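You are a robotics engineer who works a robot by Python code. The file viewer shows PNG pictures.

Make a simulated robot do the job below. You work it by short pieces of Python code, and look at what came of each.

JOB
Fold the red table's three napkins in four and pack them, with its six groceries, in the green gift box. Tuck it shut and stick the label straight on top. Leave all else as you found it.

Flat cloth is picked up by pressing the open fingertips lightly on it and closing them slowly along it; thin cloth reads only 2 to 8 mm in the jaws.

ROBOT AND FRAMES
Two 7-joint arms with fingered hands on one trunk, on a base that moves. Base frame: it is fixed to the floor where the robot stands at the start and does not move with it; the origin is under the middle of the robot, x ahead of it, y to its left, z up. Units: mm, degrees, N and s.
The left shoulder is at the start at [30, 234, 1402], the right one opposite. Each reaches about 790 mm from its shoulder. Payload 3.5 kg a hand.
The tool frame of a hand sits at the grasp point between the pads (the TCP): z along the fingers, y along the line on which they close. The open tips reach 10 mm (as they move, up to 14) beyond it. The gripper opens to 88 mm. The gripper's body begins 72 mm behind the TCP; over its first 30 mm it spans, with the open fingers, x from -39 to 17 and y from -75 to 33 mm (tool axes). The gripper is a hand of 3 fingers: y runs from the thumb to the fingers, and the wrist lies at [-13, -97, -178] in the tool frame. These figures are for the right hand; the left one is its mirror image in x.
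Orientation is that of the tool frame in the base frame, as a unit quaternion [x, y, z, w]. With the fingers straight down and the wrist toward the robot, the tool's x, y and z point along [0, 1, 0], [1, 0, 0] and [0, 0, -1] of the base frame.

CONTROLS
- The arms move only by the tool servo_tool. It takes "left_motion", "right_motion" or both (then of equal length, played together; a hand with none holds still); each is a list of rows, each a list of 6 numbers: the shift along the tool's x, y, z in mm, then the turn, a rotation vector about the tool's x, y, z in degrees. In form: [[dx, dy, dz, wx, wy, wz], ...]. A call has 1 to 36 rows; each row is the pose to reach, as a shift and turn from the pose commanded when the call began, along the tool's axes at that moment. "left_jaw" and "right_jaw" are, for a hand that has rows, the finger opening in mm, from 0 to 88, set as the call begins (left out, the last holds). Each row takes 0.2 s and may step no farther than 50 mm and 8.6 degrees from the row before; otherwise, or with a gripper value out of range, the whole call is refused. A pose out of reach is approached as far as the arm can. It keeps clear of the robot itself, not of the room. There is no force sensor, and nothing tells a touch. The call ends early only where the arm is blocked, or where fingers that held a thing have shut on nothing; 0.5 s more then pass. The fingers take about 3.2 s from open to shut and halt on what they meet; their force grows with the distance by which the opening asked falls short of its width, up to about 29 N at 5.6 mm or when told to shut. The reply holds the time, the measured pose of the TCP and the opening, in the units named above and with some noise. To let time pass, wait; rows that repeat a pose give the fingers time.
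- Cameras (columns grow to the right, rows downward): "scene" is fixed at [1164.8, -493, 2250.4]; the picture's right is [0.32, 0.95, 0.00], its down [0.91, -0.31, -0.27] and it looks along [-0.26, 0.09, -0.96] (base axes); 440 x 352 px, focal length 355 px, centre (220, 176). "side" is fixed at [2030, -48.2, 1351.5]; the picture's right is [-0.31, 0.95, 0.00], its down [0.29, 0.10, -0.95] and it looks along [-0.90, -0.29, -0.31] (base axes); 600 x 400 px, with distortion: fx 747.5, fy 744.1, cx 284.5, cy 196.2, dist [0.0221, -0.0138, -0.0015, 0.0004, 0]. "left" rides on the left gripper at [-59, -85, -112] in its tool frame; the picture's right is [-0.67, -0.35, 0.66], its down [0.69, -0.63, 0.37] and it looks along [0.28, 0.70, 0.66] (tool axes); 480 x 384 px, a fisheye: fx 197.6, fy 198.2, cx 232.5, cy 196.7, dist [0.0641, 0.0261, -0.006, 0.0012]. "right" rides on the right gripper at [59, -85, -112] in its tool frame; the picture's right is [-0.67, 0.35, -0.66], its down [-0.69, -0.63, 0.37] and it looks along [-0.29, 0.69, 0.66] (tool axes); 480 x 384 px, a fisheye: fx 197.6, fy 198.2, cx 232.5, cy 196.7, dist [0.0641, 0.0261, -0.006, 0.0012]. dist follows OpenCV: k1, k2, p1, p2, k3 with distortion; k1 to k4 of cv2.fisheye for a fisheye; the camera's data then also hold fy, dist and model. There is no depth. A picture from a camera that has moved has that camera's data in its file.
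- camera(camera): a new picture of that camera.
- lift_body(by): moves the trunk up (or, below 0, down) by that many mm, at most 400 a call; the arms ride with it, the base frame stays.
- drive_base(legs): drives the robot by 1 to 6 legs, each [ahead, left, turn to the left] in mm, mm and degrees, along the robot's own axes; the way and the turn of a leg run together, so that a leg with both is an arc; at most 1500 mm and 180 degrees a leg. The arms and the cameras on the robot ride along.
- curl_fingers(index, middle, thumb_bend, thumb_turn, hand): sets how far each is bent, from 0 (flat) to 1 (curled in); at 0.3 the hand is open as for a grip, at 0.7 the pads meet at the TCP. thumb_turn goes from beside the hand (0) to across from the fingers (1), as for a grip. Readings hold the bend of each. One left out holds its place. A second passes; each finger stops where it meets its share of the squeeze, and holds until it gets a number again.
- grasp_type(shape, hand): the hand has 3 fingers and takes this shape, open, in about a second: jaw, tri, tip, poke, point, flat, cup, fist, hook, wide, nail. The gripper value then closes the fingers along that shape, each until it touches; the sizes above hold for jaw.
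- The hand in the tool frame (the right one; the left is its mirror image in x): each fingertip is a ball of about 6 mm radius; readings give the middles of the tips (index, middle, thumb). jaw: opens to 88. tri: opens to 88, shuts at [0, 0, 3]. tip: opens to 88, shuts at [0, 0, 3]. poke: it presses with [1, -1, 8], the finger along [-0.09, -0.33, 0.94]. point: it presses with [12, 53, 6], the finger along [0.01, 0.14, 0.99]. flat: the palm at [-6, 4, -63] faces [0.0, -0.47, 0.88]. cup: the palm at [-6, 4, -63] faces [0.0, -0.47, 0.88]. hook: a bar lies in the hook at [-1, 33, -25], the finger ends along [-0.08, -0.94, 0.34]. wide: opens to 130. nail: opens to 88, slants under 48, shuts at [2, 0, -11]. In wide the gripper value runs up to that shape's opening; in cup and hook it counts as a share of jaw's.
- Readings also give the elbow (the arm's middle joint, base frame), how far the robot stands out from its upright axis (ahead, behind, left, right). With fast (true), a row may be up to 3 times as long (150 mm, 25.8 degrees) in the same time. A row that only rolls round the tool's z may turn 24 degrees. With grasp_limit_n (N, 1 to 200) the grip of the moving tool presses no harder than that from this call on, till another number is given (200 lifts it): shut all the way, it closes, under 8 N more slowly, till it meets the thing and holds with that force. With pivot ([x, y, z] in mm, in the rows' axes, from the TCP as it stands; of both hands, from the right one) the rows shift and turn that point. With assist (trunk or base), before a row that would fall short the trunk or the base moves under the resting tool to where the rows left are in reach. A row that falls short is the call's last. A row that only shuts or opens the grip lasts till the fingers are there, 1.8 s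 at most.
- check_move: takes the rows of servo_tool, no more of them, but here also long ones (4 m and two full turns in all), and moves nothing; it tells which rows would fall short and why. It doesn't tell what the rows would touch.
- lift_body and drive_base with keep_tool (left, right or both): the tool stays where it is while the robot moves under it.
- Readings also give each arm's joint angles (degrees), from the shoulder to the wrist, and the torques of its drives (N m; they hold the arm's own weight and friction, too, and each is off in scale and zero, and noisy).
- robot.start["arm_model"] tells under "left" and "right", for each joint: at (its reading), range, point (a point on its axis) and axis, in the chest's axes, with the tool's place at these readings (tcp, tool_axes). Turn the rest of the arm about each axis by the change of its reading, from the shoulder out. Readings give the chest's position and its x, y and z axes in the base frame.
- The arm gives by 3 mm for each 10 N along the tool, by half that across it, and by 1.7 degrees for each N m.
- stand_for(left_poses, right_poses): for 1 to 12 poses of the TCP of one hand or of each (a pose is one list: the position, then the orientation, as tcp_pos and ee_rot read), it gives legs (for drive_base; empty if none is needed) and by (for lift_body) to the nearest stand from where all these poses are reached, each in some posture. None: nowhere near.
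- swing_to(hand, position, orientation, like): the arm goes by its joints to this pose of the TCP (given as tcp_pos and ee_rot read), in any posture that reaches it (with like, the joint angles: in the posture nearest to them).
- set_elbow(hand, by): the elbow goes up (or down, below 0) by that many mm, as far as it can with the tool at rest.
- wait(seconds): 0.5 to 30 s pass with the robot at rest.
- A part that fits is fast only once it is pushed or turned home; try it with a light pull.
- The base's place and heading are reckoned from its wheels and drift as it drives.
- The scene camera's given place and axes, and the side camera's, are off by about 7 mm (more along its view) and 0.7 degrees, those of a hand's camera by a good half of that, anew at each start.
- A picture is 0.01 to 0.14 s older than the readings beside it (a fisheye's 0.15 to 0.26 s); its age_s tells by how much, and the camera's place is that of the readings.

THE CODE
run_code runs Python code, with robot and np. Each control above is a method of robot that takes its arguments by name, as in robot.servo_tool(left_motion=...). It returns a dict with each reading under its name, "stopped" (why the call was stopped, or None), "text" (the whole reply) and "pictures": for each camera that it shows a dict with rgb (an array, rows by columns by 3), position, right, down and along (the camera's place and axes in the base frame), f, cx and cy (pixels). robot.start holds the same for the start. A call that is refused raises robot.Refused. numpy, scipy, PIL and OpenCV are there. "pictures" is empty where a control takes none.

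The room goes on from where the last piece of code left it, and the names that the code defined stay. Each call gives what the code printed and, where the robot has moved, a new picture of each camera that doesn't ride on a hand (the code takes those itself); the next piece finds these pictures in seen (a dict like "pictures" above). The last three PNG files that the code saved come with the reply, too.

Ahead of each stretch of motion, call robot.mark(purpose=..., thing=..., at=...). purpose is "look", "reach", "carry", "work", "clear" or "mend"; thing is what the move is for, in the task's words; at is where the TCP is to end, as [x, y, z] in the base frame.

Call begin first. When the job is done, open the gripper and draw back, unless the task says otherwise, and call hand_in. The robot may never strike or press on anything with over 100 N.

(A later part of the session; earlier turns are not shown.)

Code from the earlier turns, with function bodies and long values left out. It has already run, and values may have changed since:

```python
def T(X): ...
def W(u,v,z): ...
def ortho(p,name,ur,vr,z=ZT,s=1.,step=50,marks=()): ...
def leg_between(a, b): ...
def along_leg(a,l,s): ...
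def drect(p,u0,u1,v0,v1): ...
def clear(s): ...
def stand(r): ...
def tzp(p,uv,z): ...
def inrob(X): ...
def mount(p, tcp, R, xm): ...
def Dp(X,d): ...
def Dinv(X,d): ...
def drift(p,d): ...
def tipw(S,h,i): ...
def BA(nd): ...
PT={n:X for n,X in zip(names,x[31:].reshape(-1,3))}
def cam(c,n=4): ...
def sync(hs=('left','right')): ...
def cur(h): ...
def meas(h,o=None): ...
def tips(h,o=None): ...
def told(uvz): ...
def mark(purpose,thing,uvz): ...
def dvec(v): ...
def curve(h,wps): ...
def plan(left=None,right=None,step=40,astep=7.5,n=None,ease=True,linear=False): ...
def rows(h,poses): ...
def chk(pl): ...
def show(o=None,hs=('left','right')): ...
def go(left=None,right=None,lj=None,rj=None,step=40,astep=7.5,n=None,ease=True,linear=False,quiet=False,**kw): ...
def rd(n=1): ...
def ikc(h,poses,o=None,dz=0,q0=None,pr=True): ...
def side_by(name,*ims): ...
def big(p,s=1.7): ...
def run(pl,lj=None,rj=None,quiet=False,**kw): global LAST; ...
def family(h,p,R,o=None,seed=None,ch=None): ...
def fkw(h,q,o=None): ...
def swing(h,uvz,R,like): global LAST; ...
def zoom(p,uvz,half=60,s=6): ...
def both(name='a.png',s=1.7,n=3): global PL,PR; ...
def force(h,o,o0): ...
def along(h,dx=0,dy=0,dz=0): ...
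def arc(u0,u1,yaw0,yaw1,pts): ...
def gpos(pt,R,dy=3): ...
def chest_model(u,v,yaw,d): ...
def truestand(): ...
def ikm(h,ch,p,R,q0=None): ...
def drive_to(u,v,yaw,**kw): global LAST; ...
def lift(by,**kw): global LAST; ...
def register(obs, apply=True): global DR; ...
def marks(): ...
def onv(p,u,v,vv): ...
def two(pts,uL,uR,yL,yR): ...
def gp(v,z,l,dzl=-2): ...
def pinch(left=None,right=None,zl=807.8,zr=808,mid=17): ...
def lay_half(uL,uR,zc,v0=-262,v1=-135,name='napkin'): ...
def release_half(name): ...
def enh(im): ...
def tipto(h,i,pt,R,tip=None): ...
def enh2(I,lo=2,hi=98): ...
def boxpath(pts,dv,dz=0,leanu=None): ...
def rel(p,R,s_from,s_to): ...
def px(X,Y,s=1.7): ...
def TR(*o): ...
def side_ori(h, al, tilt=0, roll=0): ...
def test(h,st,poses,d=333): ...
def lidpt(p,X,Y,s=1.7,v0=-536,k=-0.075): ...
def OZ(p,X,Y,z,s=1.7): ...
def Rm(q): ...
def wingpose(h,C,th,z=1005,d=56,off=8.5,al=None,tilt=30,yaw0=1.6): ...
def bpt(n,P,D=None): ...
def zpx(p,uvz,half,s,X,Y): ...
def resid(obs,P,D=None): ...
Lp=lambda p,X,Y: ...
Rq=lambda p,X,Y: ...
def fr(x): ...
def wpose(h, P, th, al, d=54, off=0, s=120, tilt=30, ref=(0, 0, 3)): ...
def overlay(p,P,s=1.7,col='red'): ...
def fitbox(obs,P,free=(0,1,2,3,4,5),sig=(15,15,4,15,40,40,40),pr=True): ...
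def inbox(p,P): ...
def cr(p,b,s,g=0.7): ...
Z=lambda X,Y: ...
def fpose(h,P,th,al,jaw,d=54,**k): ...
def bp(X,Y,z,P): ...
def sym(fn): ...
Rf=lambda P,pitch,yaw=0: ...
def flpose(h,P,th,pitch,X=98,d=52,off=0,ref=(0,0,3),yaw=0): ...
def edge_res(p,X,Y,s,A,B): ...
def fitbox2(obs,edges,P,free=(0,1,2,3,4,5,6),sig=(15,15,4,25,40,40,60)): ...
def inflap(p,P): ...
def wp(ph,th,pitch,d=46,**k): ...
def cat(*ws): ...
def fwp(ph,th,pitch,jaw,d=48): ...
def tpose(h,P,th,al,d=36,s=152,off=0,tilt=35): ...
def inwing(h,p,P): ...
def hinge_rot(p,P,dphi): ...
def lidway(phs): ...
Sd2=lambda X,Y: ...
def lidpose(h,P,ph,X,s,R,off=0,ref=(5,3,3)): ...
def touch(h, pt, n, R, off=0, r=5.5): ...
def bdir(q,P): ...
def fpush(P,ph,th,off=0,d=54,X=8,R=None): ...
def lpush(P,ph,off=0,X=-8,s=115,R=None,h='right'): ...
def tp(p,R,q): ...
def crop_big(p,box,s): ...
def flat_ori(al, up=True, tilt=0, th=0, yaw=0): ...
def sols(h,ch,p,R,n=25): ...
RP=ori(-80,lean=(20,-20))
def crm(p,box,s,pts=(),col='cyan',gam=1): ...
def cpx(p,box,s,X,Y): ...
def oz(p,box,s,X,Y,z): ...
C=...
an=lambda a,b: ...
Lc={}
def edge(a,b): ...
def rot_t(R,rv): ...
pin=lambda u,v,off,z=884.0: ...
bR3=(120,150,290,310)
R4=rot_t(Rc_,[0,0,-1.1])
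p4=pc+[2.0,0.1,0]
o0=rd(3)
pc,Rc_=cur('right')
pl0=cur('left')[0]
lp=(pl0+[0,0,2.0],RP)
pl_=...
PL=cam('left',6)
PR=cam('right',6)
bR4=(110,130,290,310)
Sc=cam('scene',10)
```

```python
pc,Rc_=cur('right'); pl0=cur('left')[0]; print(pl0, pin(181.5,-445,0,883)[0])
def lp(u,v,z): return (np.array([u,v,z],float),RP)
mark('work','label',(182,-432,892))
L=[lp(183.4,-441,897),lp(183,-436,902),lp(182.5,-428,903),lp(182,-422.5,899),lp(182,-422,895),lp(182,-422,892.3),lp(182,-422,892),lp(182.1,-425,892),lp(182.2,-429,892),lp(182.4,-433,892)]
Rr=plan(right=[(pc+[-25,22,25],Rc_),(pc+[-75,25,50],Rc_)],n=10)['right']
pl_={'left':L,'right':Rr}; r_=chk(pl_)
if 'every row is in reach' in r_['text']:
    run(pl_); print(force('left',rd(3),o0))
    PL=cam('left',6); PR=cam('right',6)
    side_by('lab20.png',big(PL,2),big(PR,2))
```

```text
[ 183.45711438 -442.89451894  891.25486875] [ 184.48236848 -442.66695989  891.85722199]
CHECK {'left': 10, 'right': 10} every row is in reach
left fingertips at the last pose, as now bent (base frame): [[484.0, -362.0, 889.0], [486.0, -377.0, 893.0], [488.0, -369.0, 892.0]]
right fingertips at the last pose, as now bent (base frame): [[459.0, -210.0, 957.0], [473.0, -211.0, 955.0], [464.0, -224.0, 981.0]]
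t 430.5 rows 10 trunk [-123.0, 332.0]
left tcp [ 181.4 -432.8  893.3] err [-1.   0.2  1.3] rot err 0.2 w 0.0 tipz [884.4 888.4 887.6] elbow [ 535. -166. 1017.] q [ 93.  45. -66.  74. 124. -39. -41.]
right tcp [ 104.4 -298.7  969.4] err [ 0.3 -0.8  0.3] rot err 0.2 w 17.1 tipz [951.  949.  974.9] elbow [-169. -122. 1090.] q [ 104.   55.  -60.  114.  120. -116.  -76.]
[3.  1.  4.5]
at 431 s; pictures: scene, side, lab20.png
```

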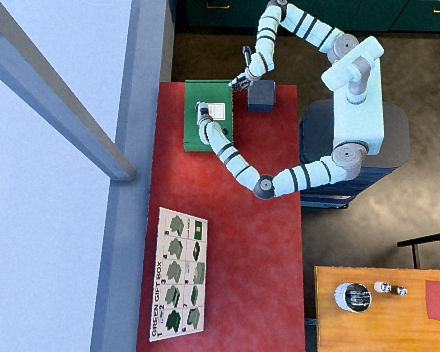

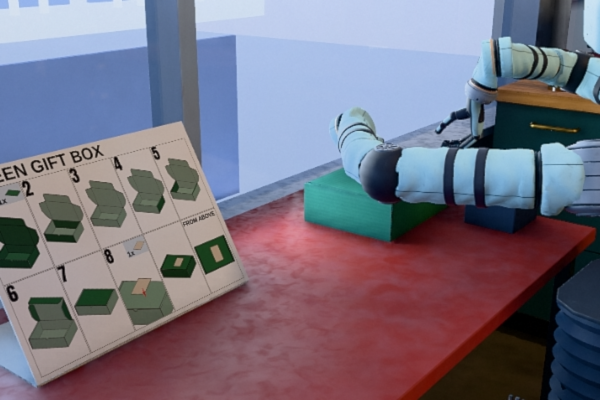

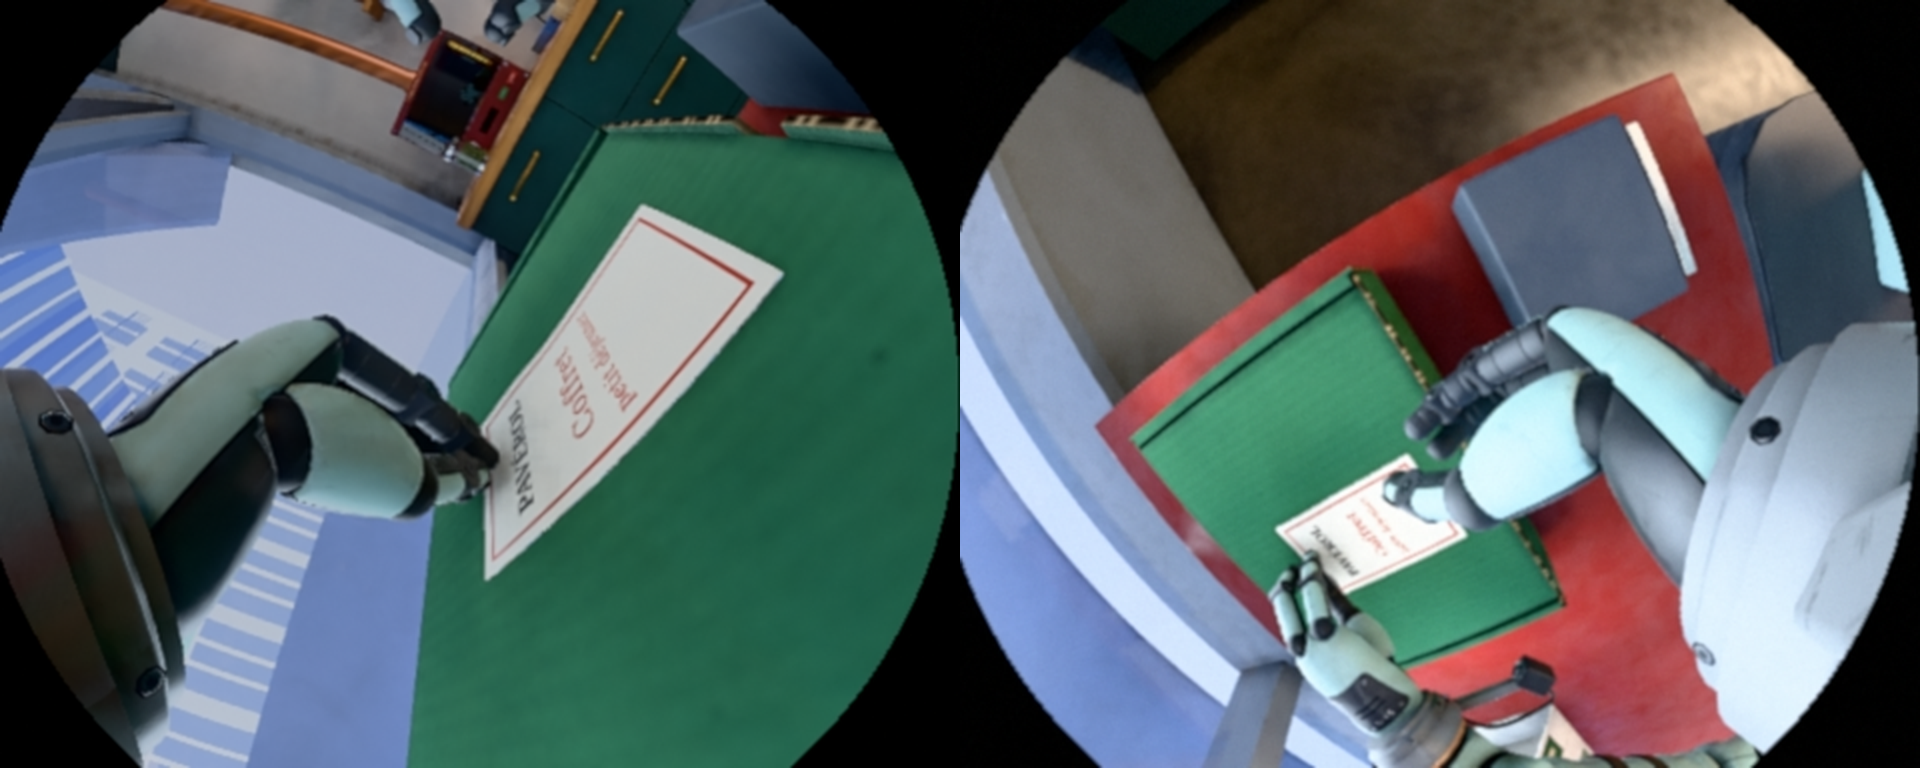

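```python
bR5=(70,120,320,350)
crm(PR,bR5,5,[W(*Lc[k]) for k in Lc]).save('lab21.png')
print([np.round(OZ(PL,X,Y,883,2),1) for X,Y in [(485,581),(785,272),(642,203)]], 'before',Lc['f+'],Lc['n+'],Lc['n-'])
```

```text
[array([ 220., -441.,  883.]), array([ 217.3, -325. ,  883. ]), array([ 141.5, -328.6,  883. ])] before [ 220.5 -439.9  883.1] [ 215.5 -324.3  883. ] [ 137.5 -328.7  883. ]
at 431 s; pictures: lab21.png
```

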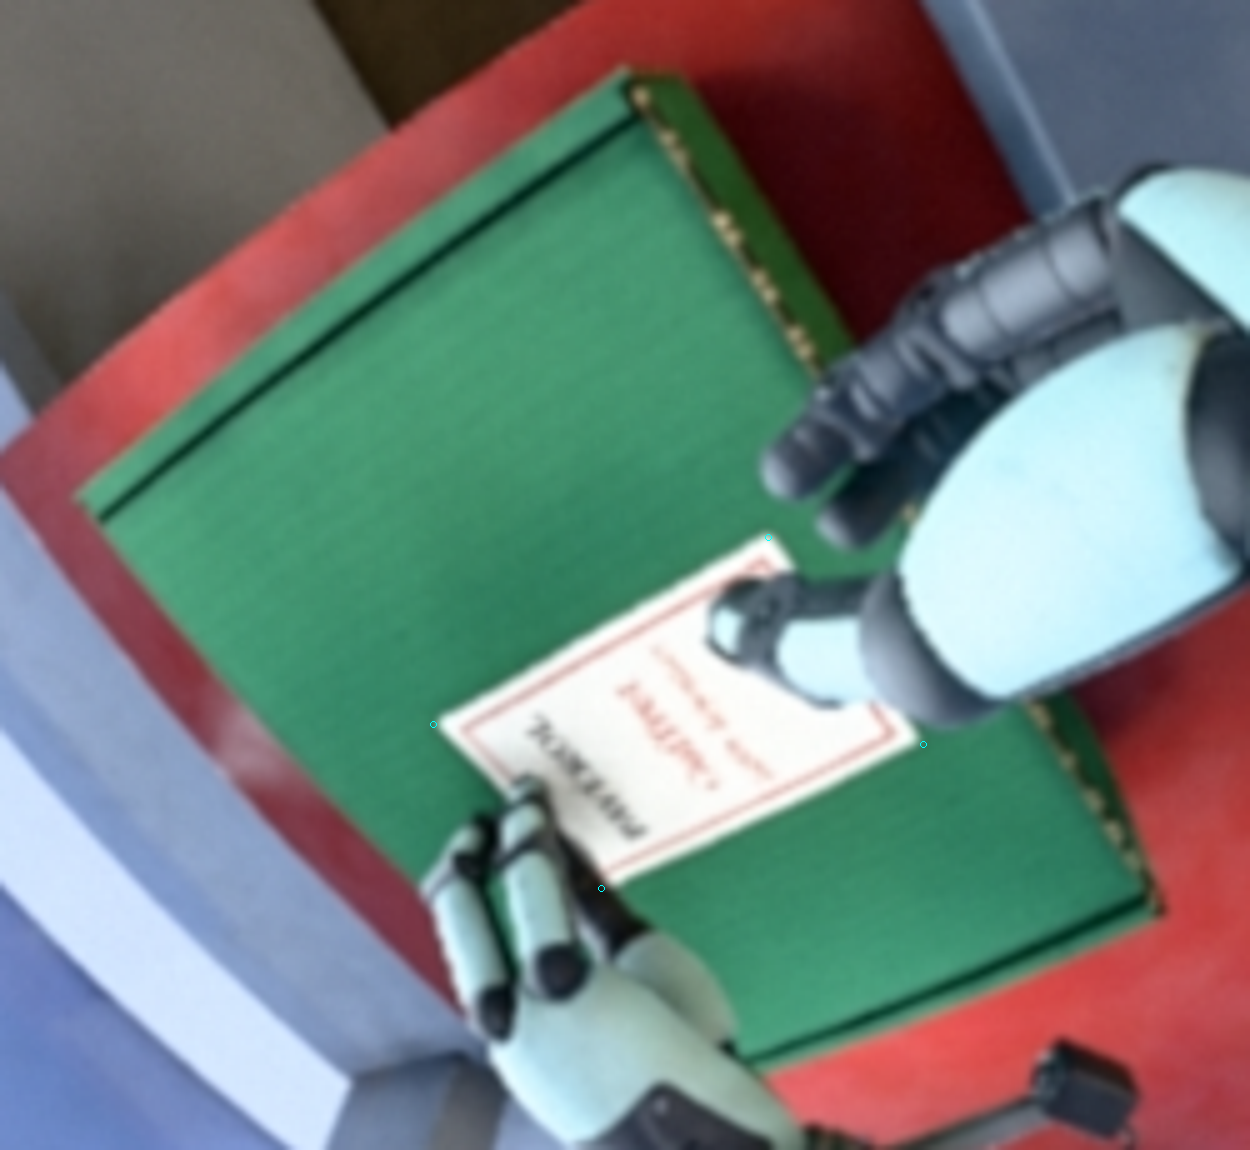

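```python
Lm=np.array([179.0,-384.2]); yl=np.radians(2.5)
io=tips('left')[0]-meas('left')[0]; print(io)
def rub(X,Y,dz=0):
    u=Lm[0]+X*np.cos(yl)-Y*np.sin(yl); v=Lm[1]+X*np.sin(yl)+Y*np.cos(yl)
    return (np.array([u-io[0],v-io[1],891.8-0.019*(v+430)+dz]),RP)
mark('work','label',rub(0,48)[0])
go(left=[rub(-2,-25),rub(0,10),rub(0,48)],n=10)
print(force('left',rd(3),o0), tips('left')[0])
PL=cam('left',6); PR=cam('right',6)
side_by('lab22.png',big(PL,2),crm(PR,bR5,4,[W(*Lc[k]) for k in Lc]))
```

```text
[-6.77035777  2.44488742 -2.89564865]
t 433.0 rows 10 trunk [-123.0, 332.0]
left tcp [ 183.4 -339.4  891.5] err [-0.3 -0.7  1.5] rot err 0.1 w 0.0 tipz [882.8 886.  885.6] elbow [ 584. -144. 1068.] q [101.  58. -83. 103.  98. -20. -13.]
[4.9 3.8 5.7] [ 174.91685904 -336.42187857  888.81234046]
at 433 s; pictures: scene, side, lab22.png
```

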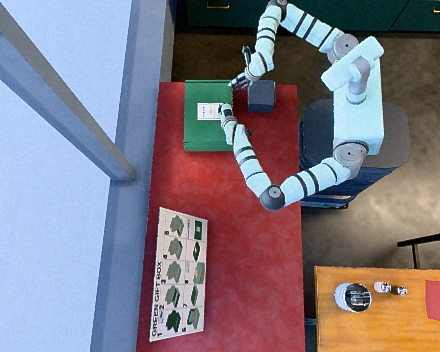

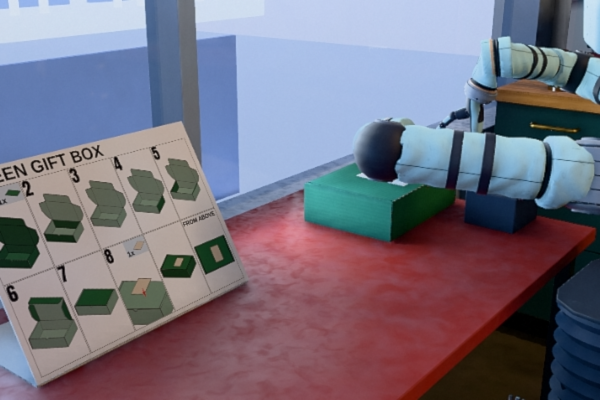

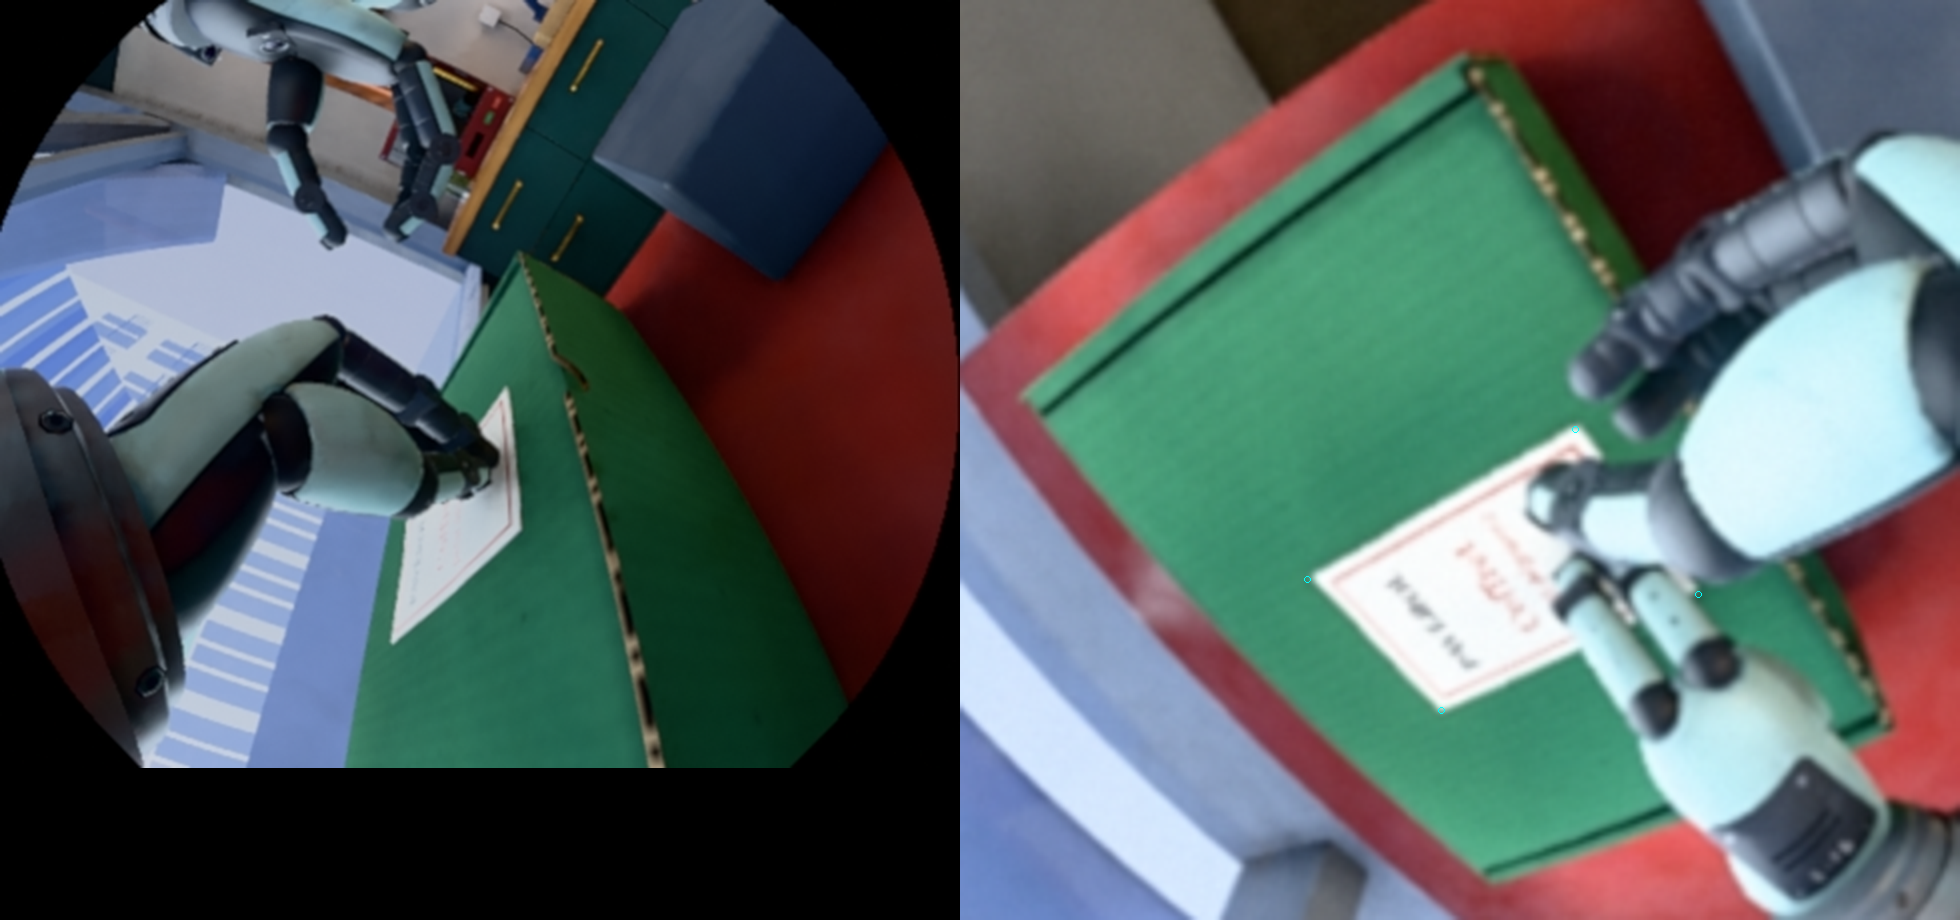

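```python
w=[rub(-22,49),rub(-29,44),rub(-29,0),rub(-29,-43),rub(-23,-48),rub(23,-48),rub(29,-43),rub(29,0),rub(29,44),rub(22,49),rub(8,49)]
pl_=plan(left=w,n=30,linear=True); r_=chk(pl_); out=ikc('left',pl_['left']); print(np.round([o[0][4:] for o in out[::3]]))
if 'every row is in reach' in r_['text']:
    mark('work','label',w[-1][0])
    run(pl_); print(force('left',rd(3),o0), tips('left')[0])
    PL=cam('left',6); PR=cam('right',6)
    side_by('lab23.png',big(PL,2),crm(PR,bR5,4,[W(*Lc[k]) for k in Lc]))
```

```text
CHECK {'left': 30} every row is in reach
left fingertips at the last pose, as now bent (base frame): [[526.0, -277.0, 888.0], [528.0, -291.0, 891.0], [531.0, -283.0, 890.0]]
left maxerr [0. 0. 0. 0. 0. 0. 0. 0. 0. 0. 0. 0. 0. 0. 0. 0. 0. 0. 0. 0. 0. 0. 0. 0.
 0. 0. 0. 0. 0. 0.] q [ 98.  59. -80. 103.  99. -22. -14.] elbow [ 593. -145. 1057.]
[[ 97. -20. -12.]
 [ 97. -20. -11.]
 [109. -26. -25.]
 [118. -32. -34.]
 [124. -38. -42.]
 [126. -40. -43.]
 [125. -39. -43.]
 [120. -33. -36.]
 [112. -27. -28.]
 [102. -22. -17.]]
t 439.5 rows 30 trunk [-123.0, 332.0]
left tcp [ 191.5 -337.5  891. ] err [-0.1 -0.2  1. ] rot err 0.1 w 0.0 tipz [882.3 885.5 885.2] elbow [ 592. -140. 1063.] q [ 99.  60. -81. 104.  99. -21. -14.]
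[4.3 3.1 4.7] [ 183.07644393 -334.52695069  888.30921792]
at 440 s; pictures: scene, side, lab23.png
```

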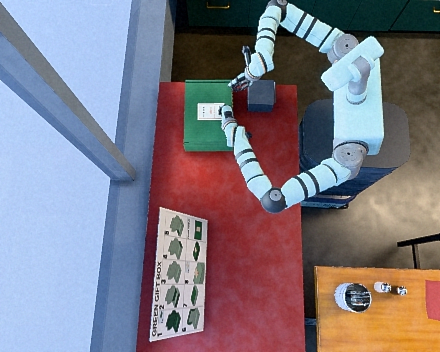

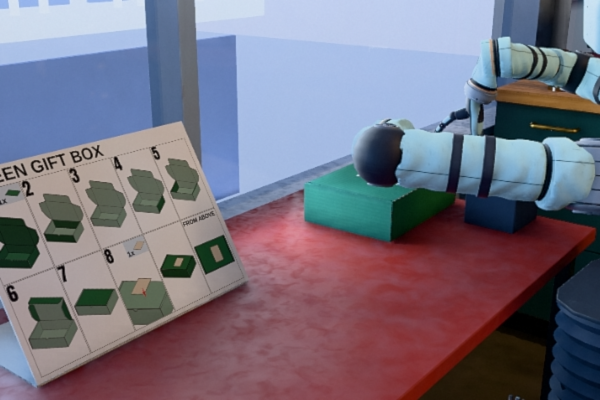

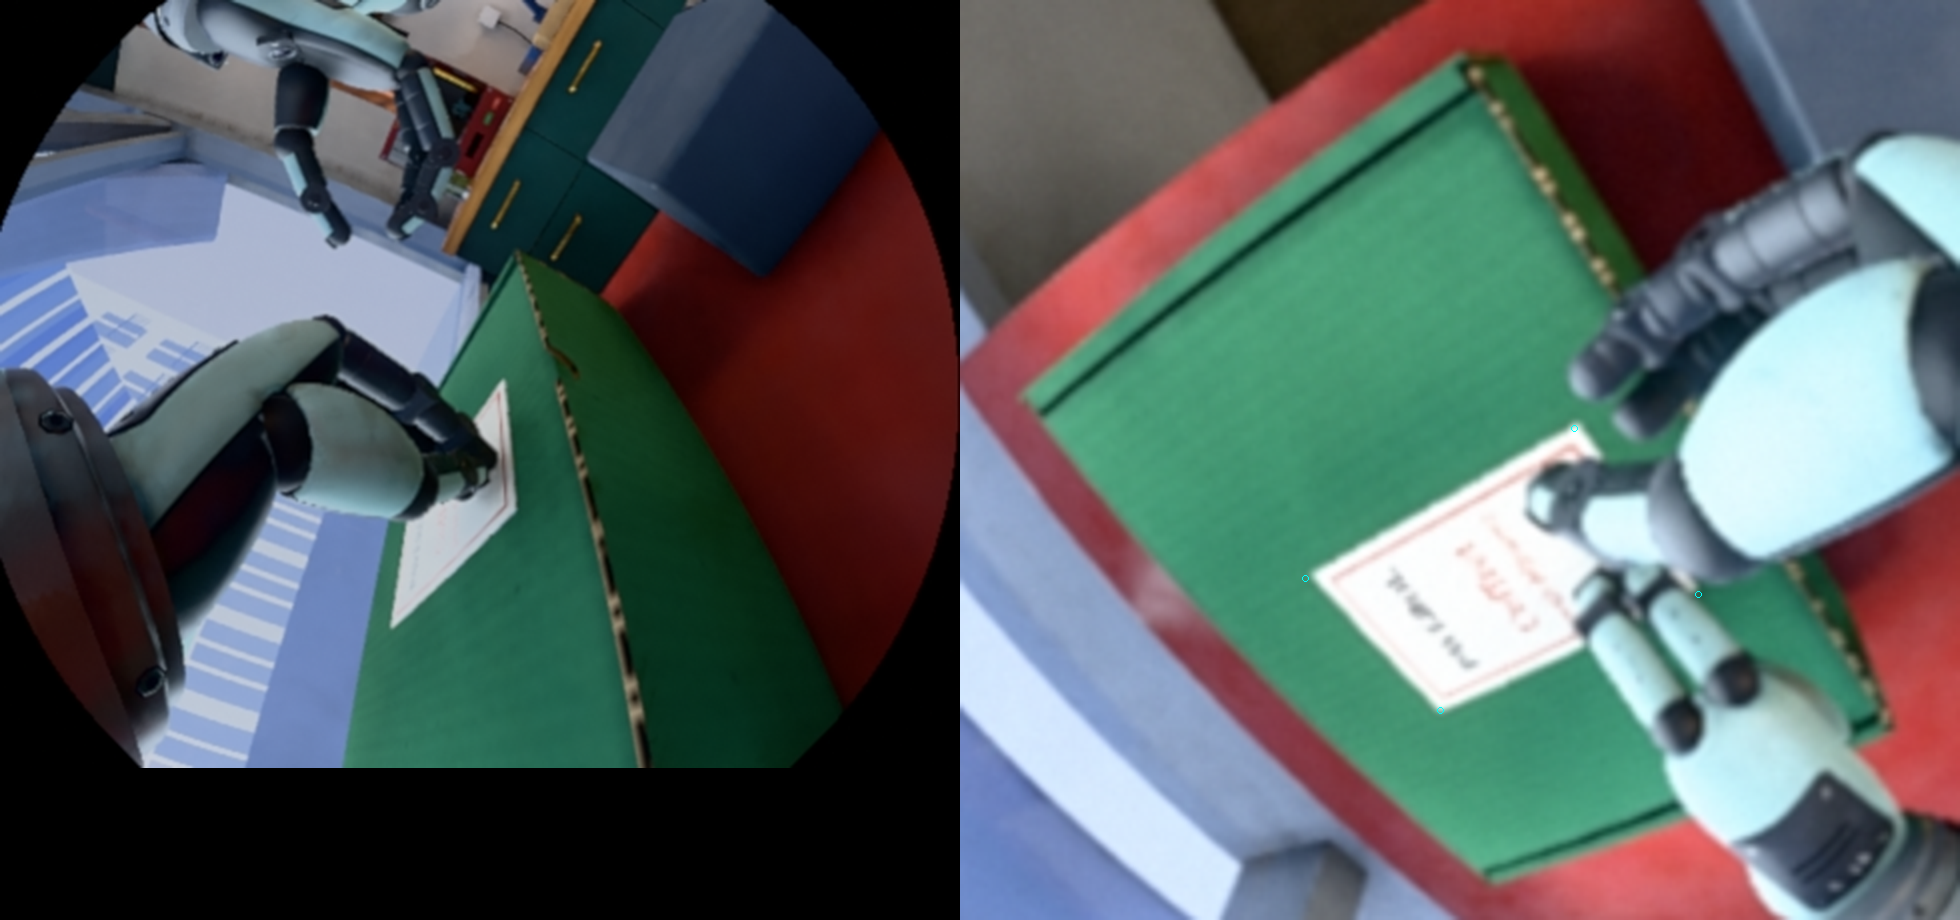

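```python
pl0=cur('left')[0]; pc,Rc_=cur('right')
wl=[(pl0+[6,0,35],RP),((270,-320,985),RP),((365,-290,1010),RP)]
wr=[(pc+[-12,2,18],Rc_),(pc+[-45,8,45],Rc_),((10,-280,1030),Rc_)]
pl_=plan(wl,wr,n=14); r_=chk(pl_)
if 'every row is in reach' in r_['text']:
    mark('clear','label',(365,-290,1010))
    run(pl_,lj=70,rj=70)
    PL=cam('left',6); PR=cam('right',6); Sc=cam('scene',12); Sd=cam('side',6)
    side_by('fin1.png',big(PL,2),big(PR,2))
    ortho(Sc,'fin2.png',(-20,380),(-560,-60),z=884,s=2.6,step=50)
```

```text
CHECK {'left': 14, 'right': 14} every row is in reach
left fingertips at the last pose, as now bent (base frame): [[704.0, -293.0, 1008.0], [707.0, -307.0, 1011.0], [709.0, -299.0, 1010.0]]
right fingertips at the last pose, as now bent (base frame): [[377.0, -160.0, 1018.0], [391.0, -162.0, 1016.0], [382.0, -175.0, 1042.0]]
t 442.7 rows 14 trunk [-123.0, 332.0]
left tcp [ 364.3 -289.6 1010.7] err [-0.7  0.4  0.7] rot err 0.1 w 71.8 tipz [1017.4 1020.2  985.6] elbow [ 705.  -14. 1102.] q [ 90.  92. -58. 114. 146. -45. -40.]
right tcp [  11.1 -281.1 1029.8] err [ 1.1 -1.1 -0.2] rot err 0.2 w 70.7 tipz [ 986.8  986.  1058.9] elbow [-240.  -60. 1119.] q [ 105.   73.  -54.  118.  133. -118.  -86.]
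at 443 s; pictures: scene, side, fin1.png, fin2.png
```

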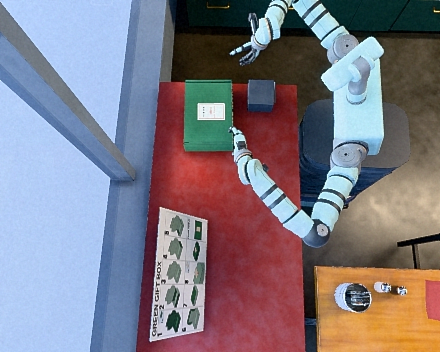

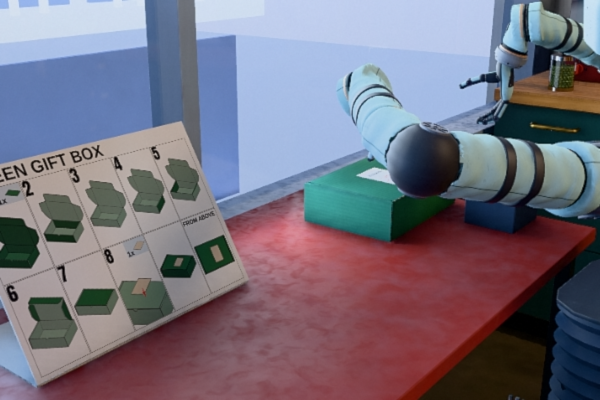

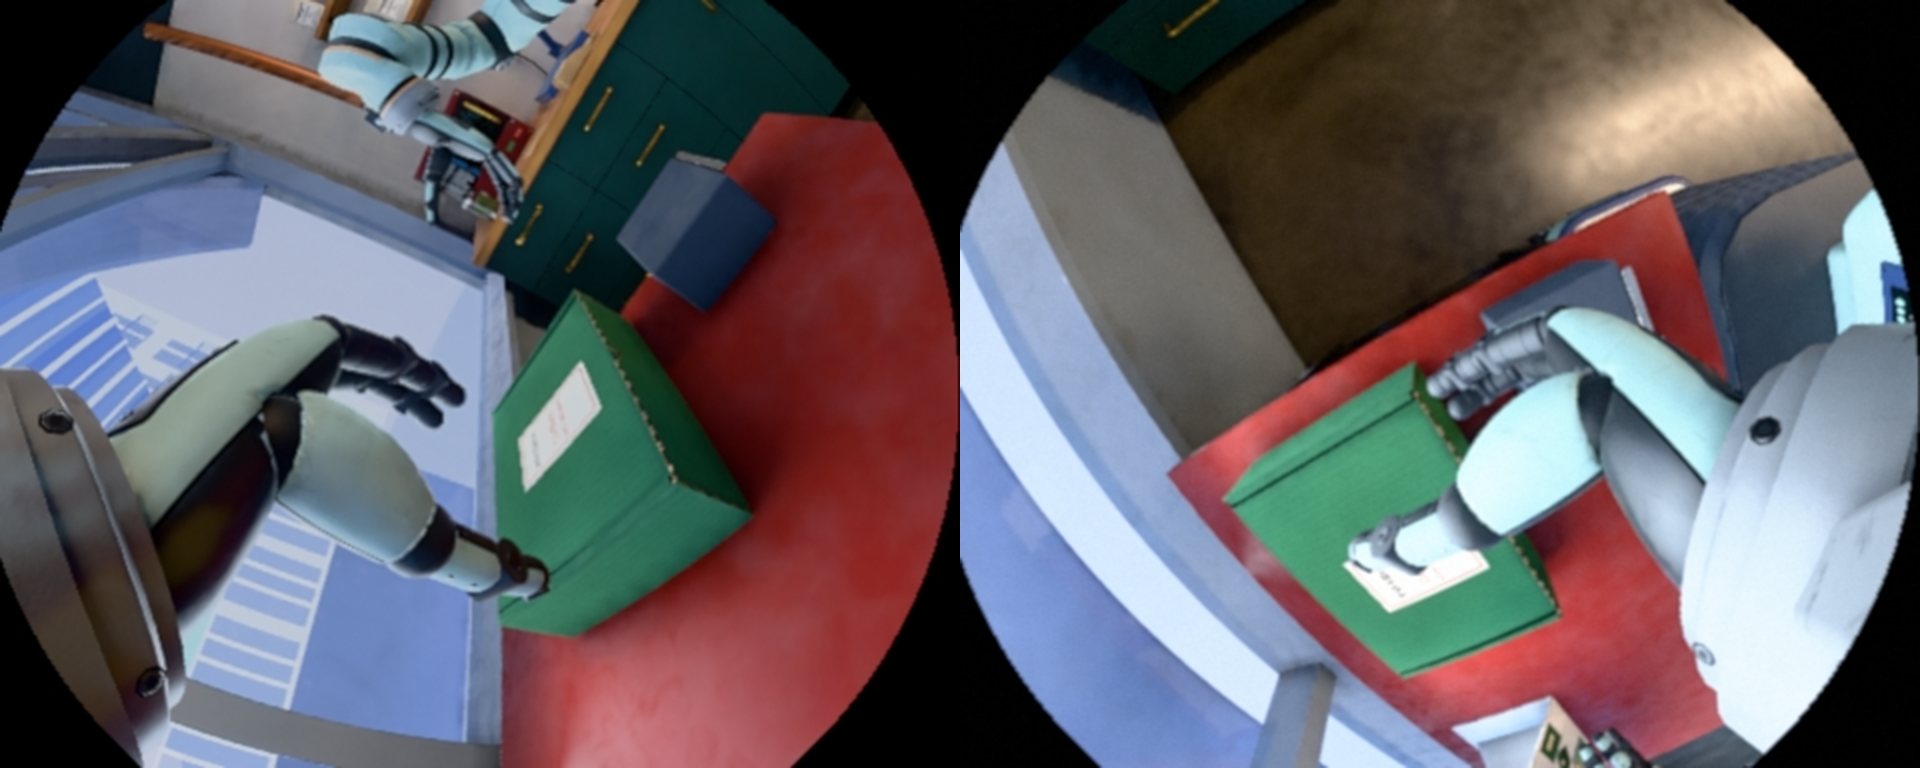

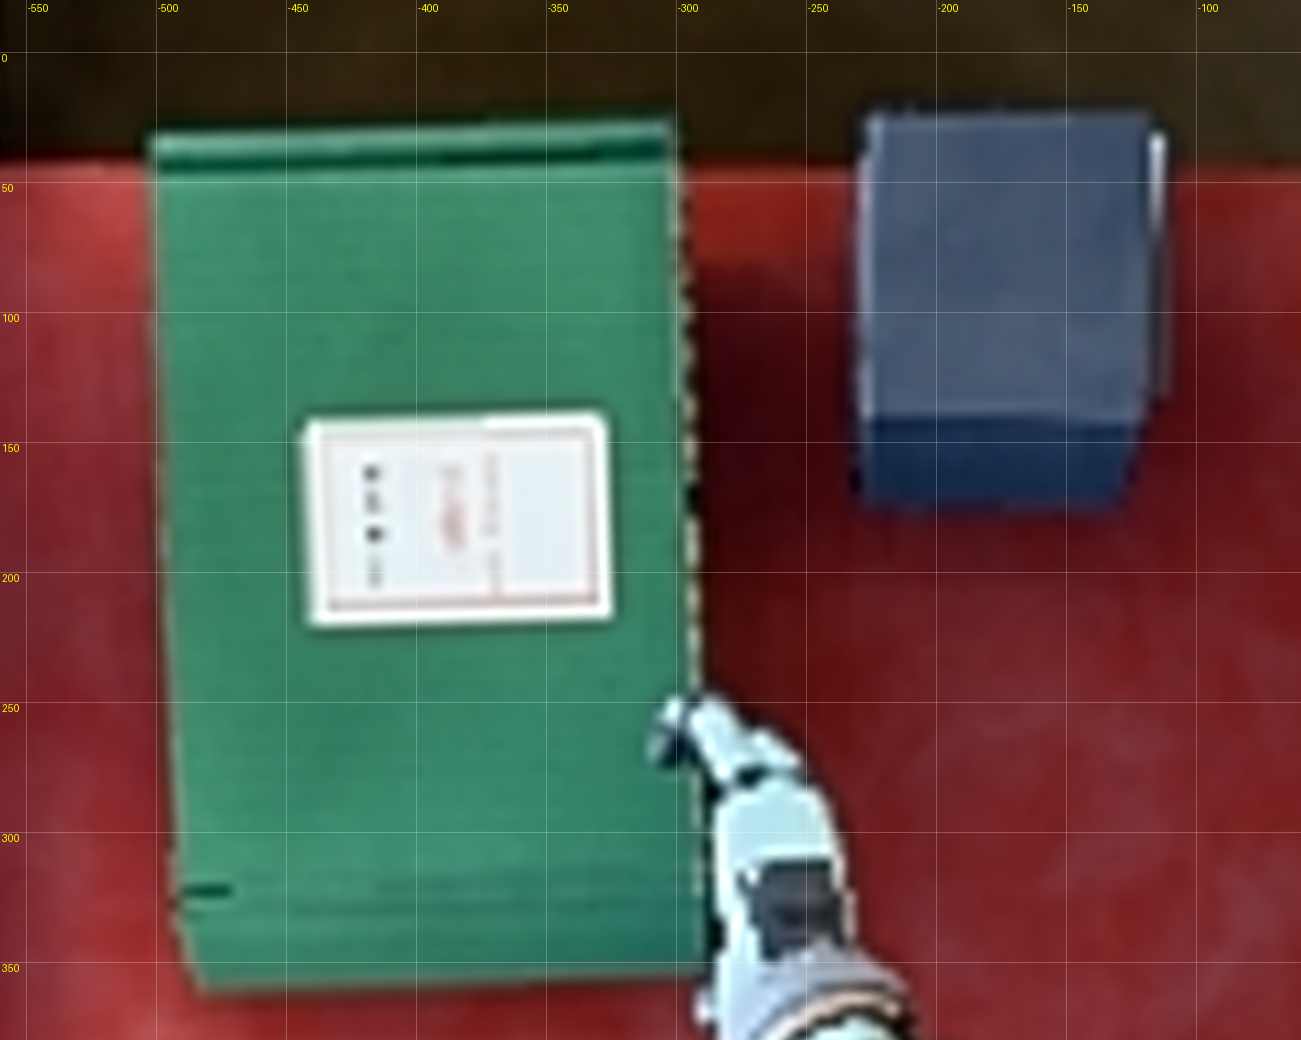

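```python
s0=robot.start['pictures']
side_by('fin3.png',big(s0['scene'],2),big(Sc,2))
side_by('fin4.png',big(s0['side'],1.5),big(Sd,1.5))
```

```text
at 443 s; pictures: fin3.png, fin4.png
```

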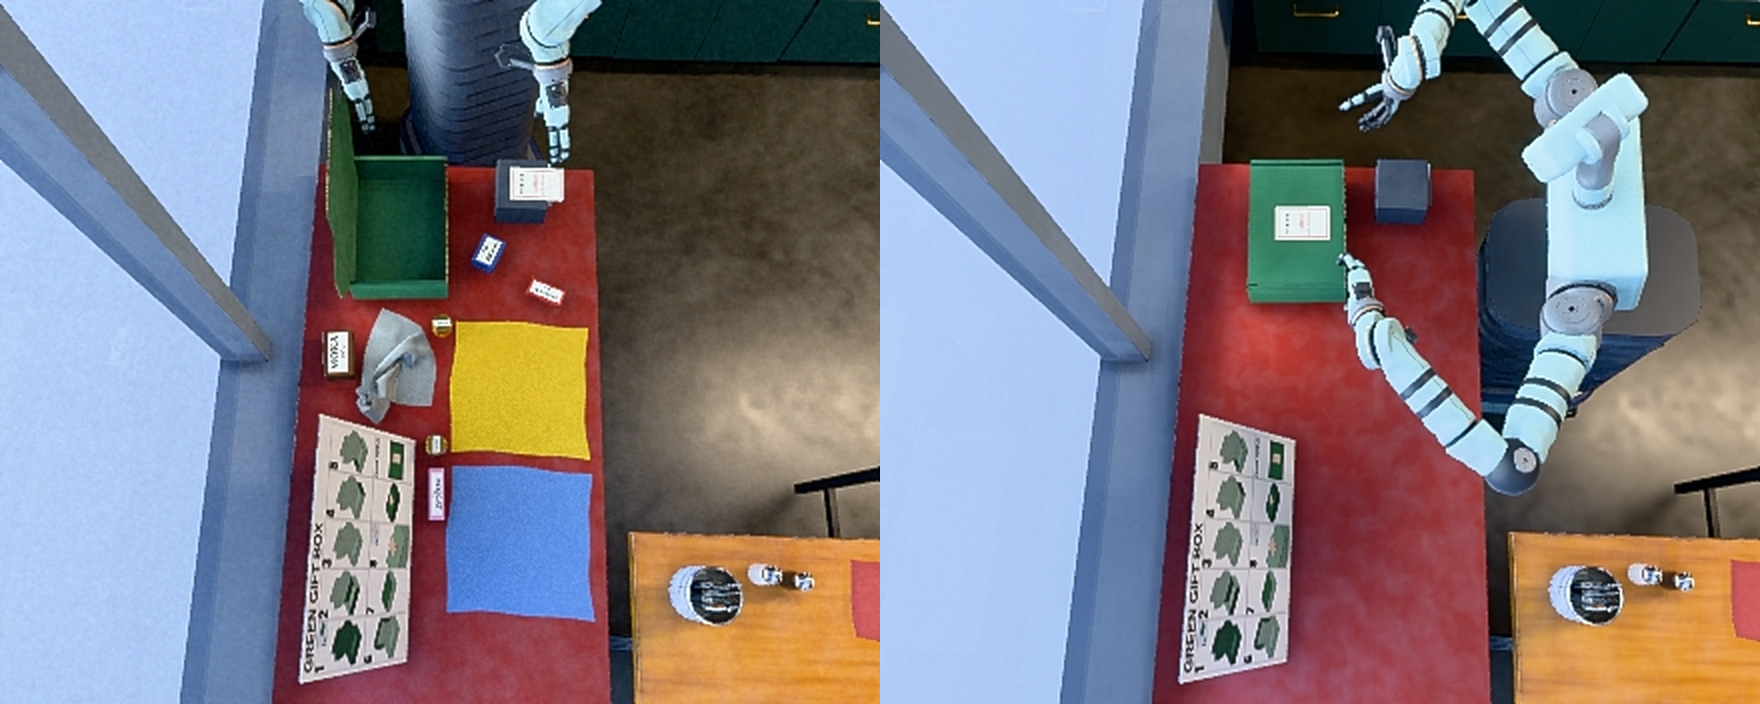

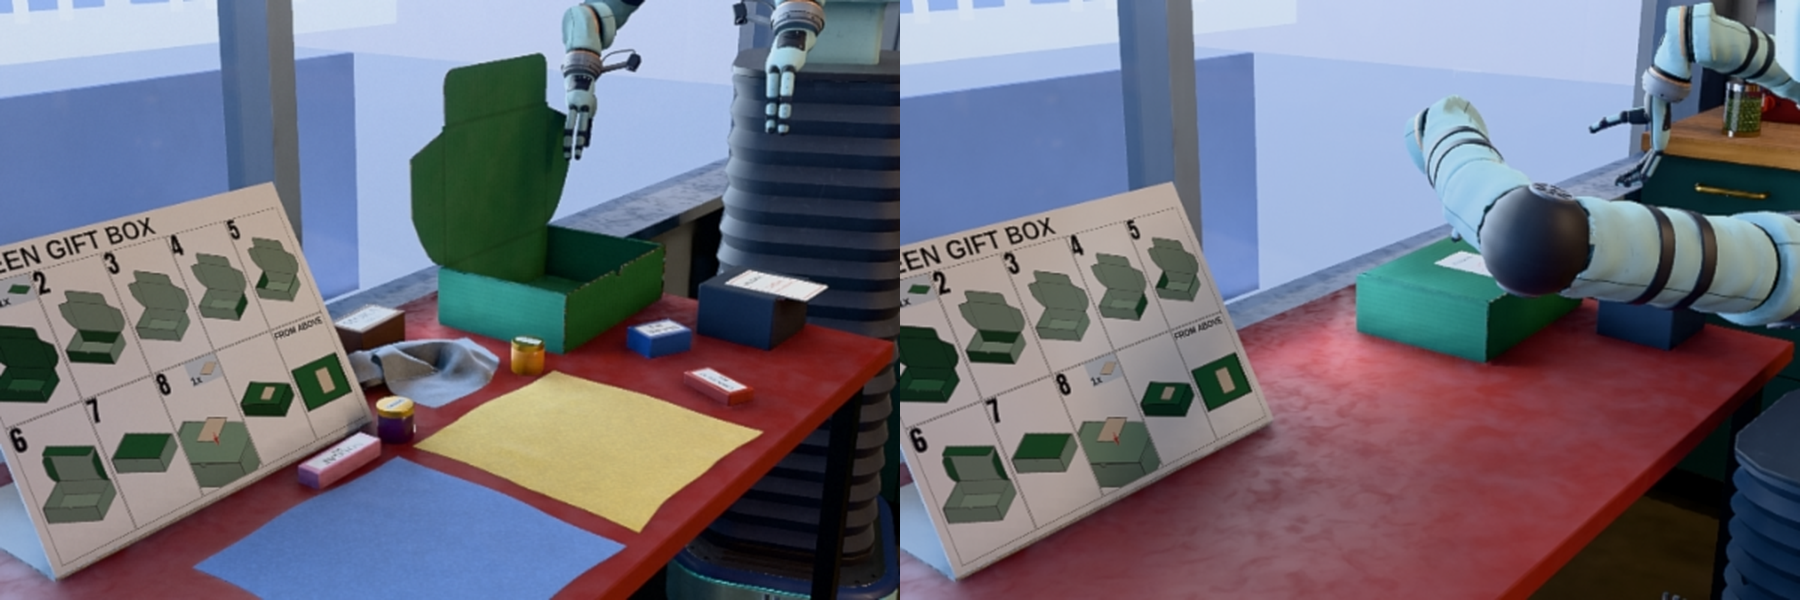

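Request:
hand_in()

```text
Handed in.
```

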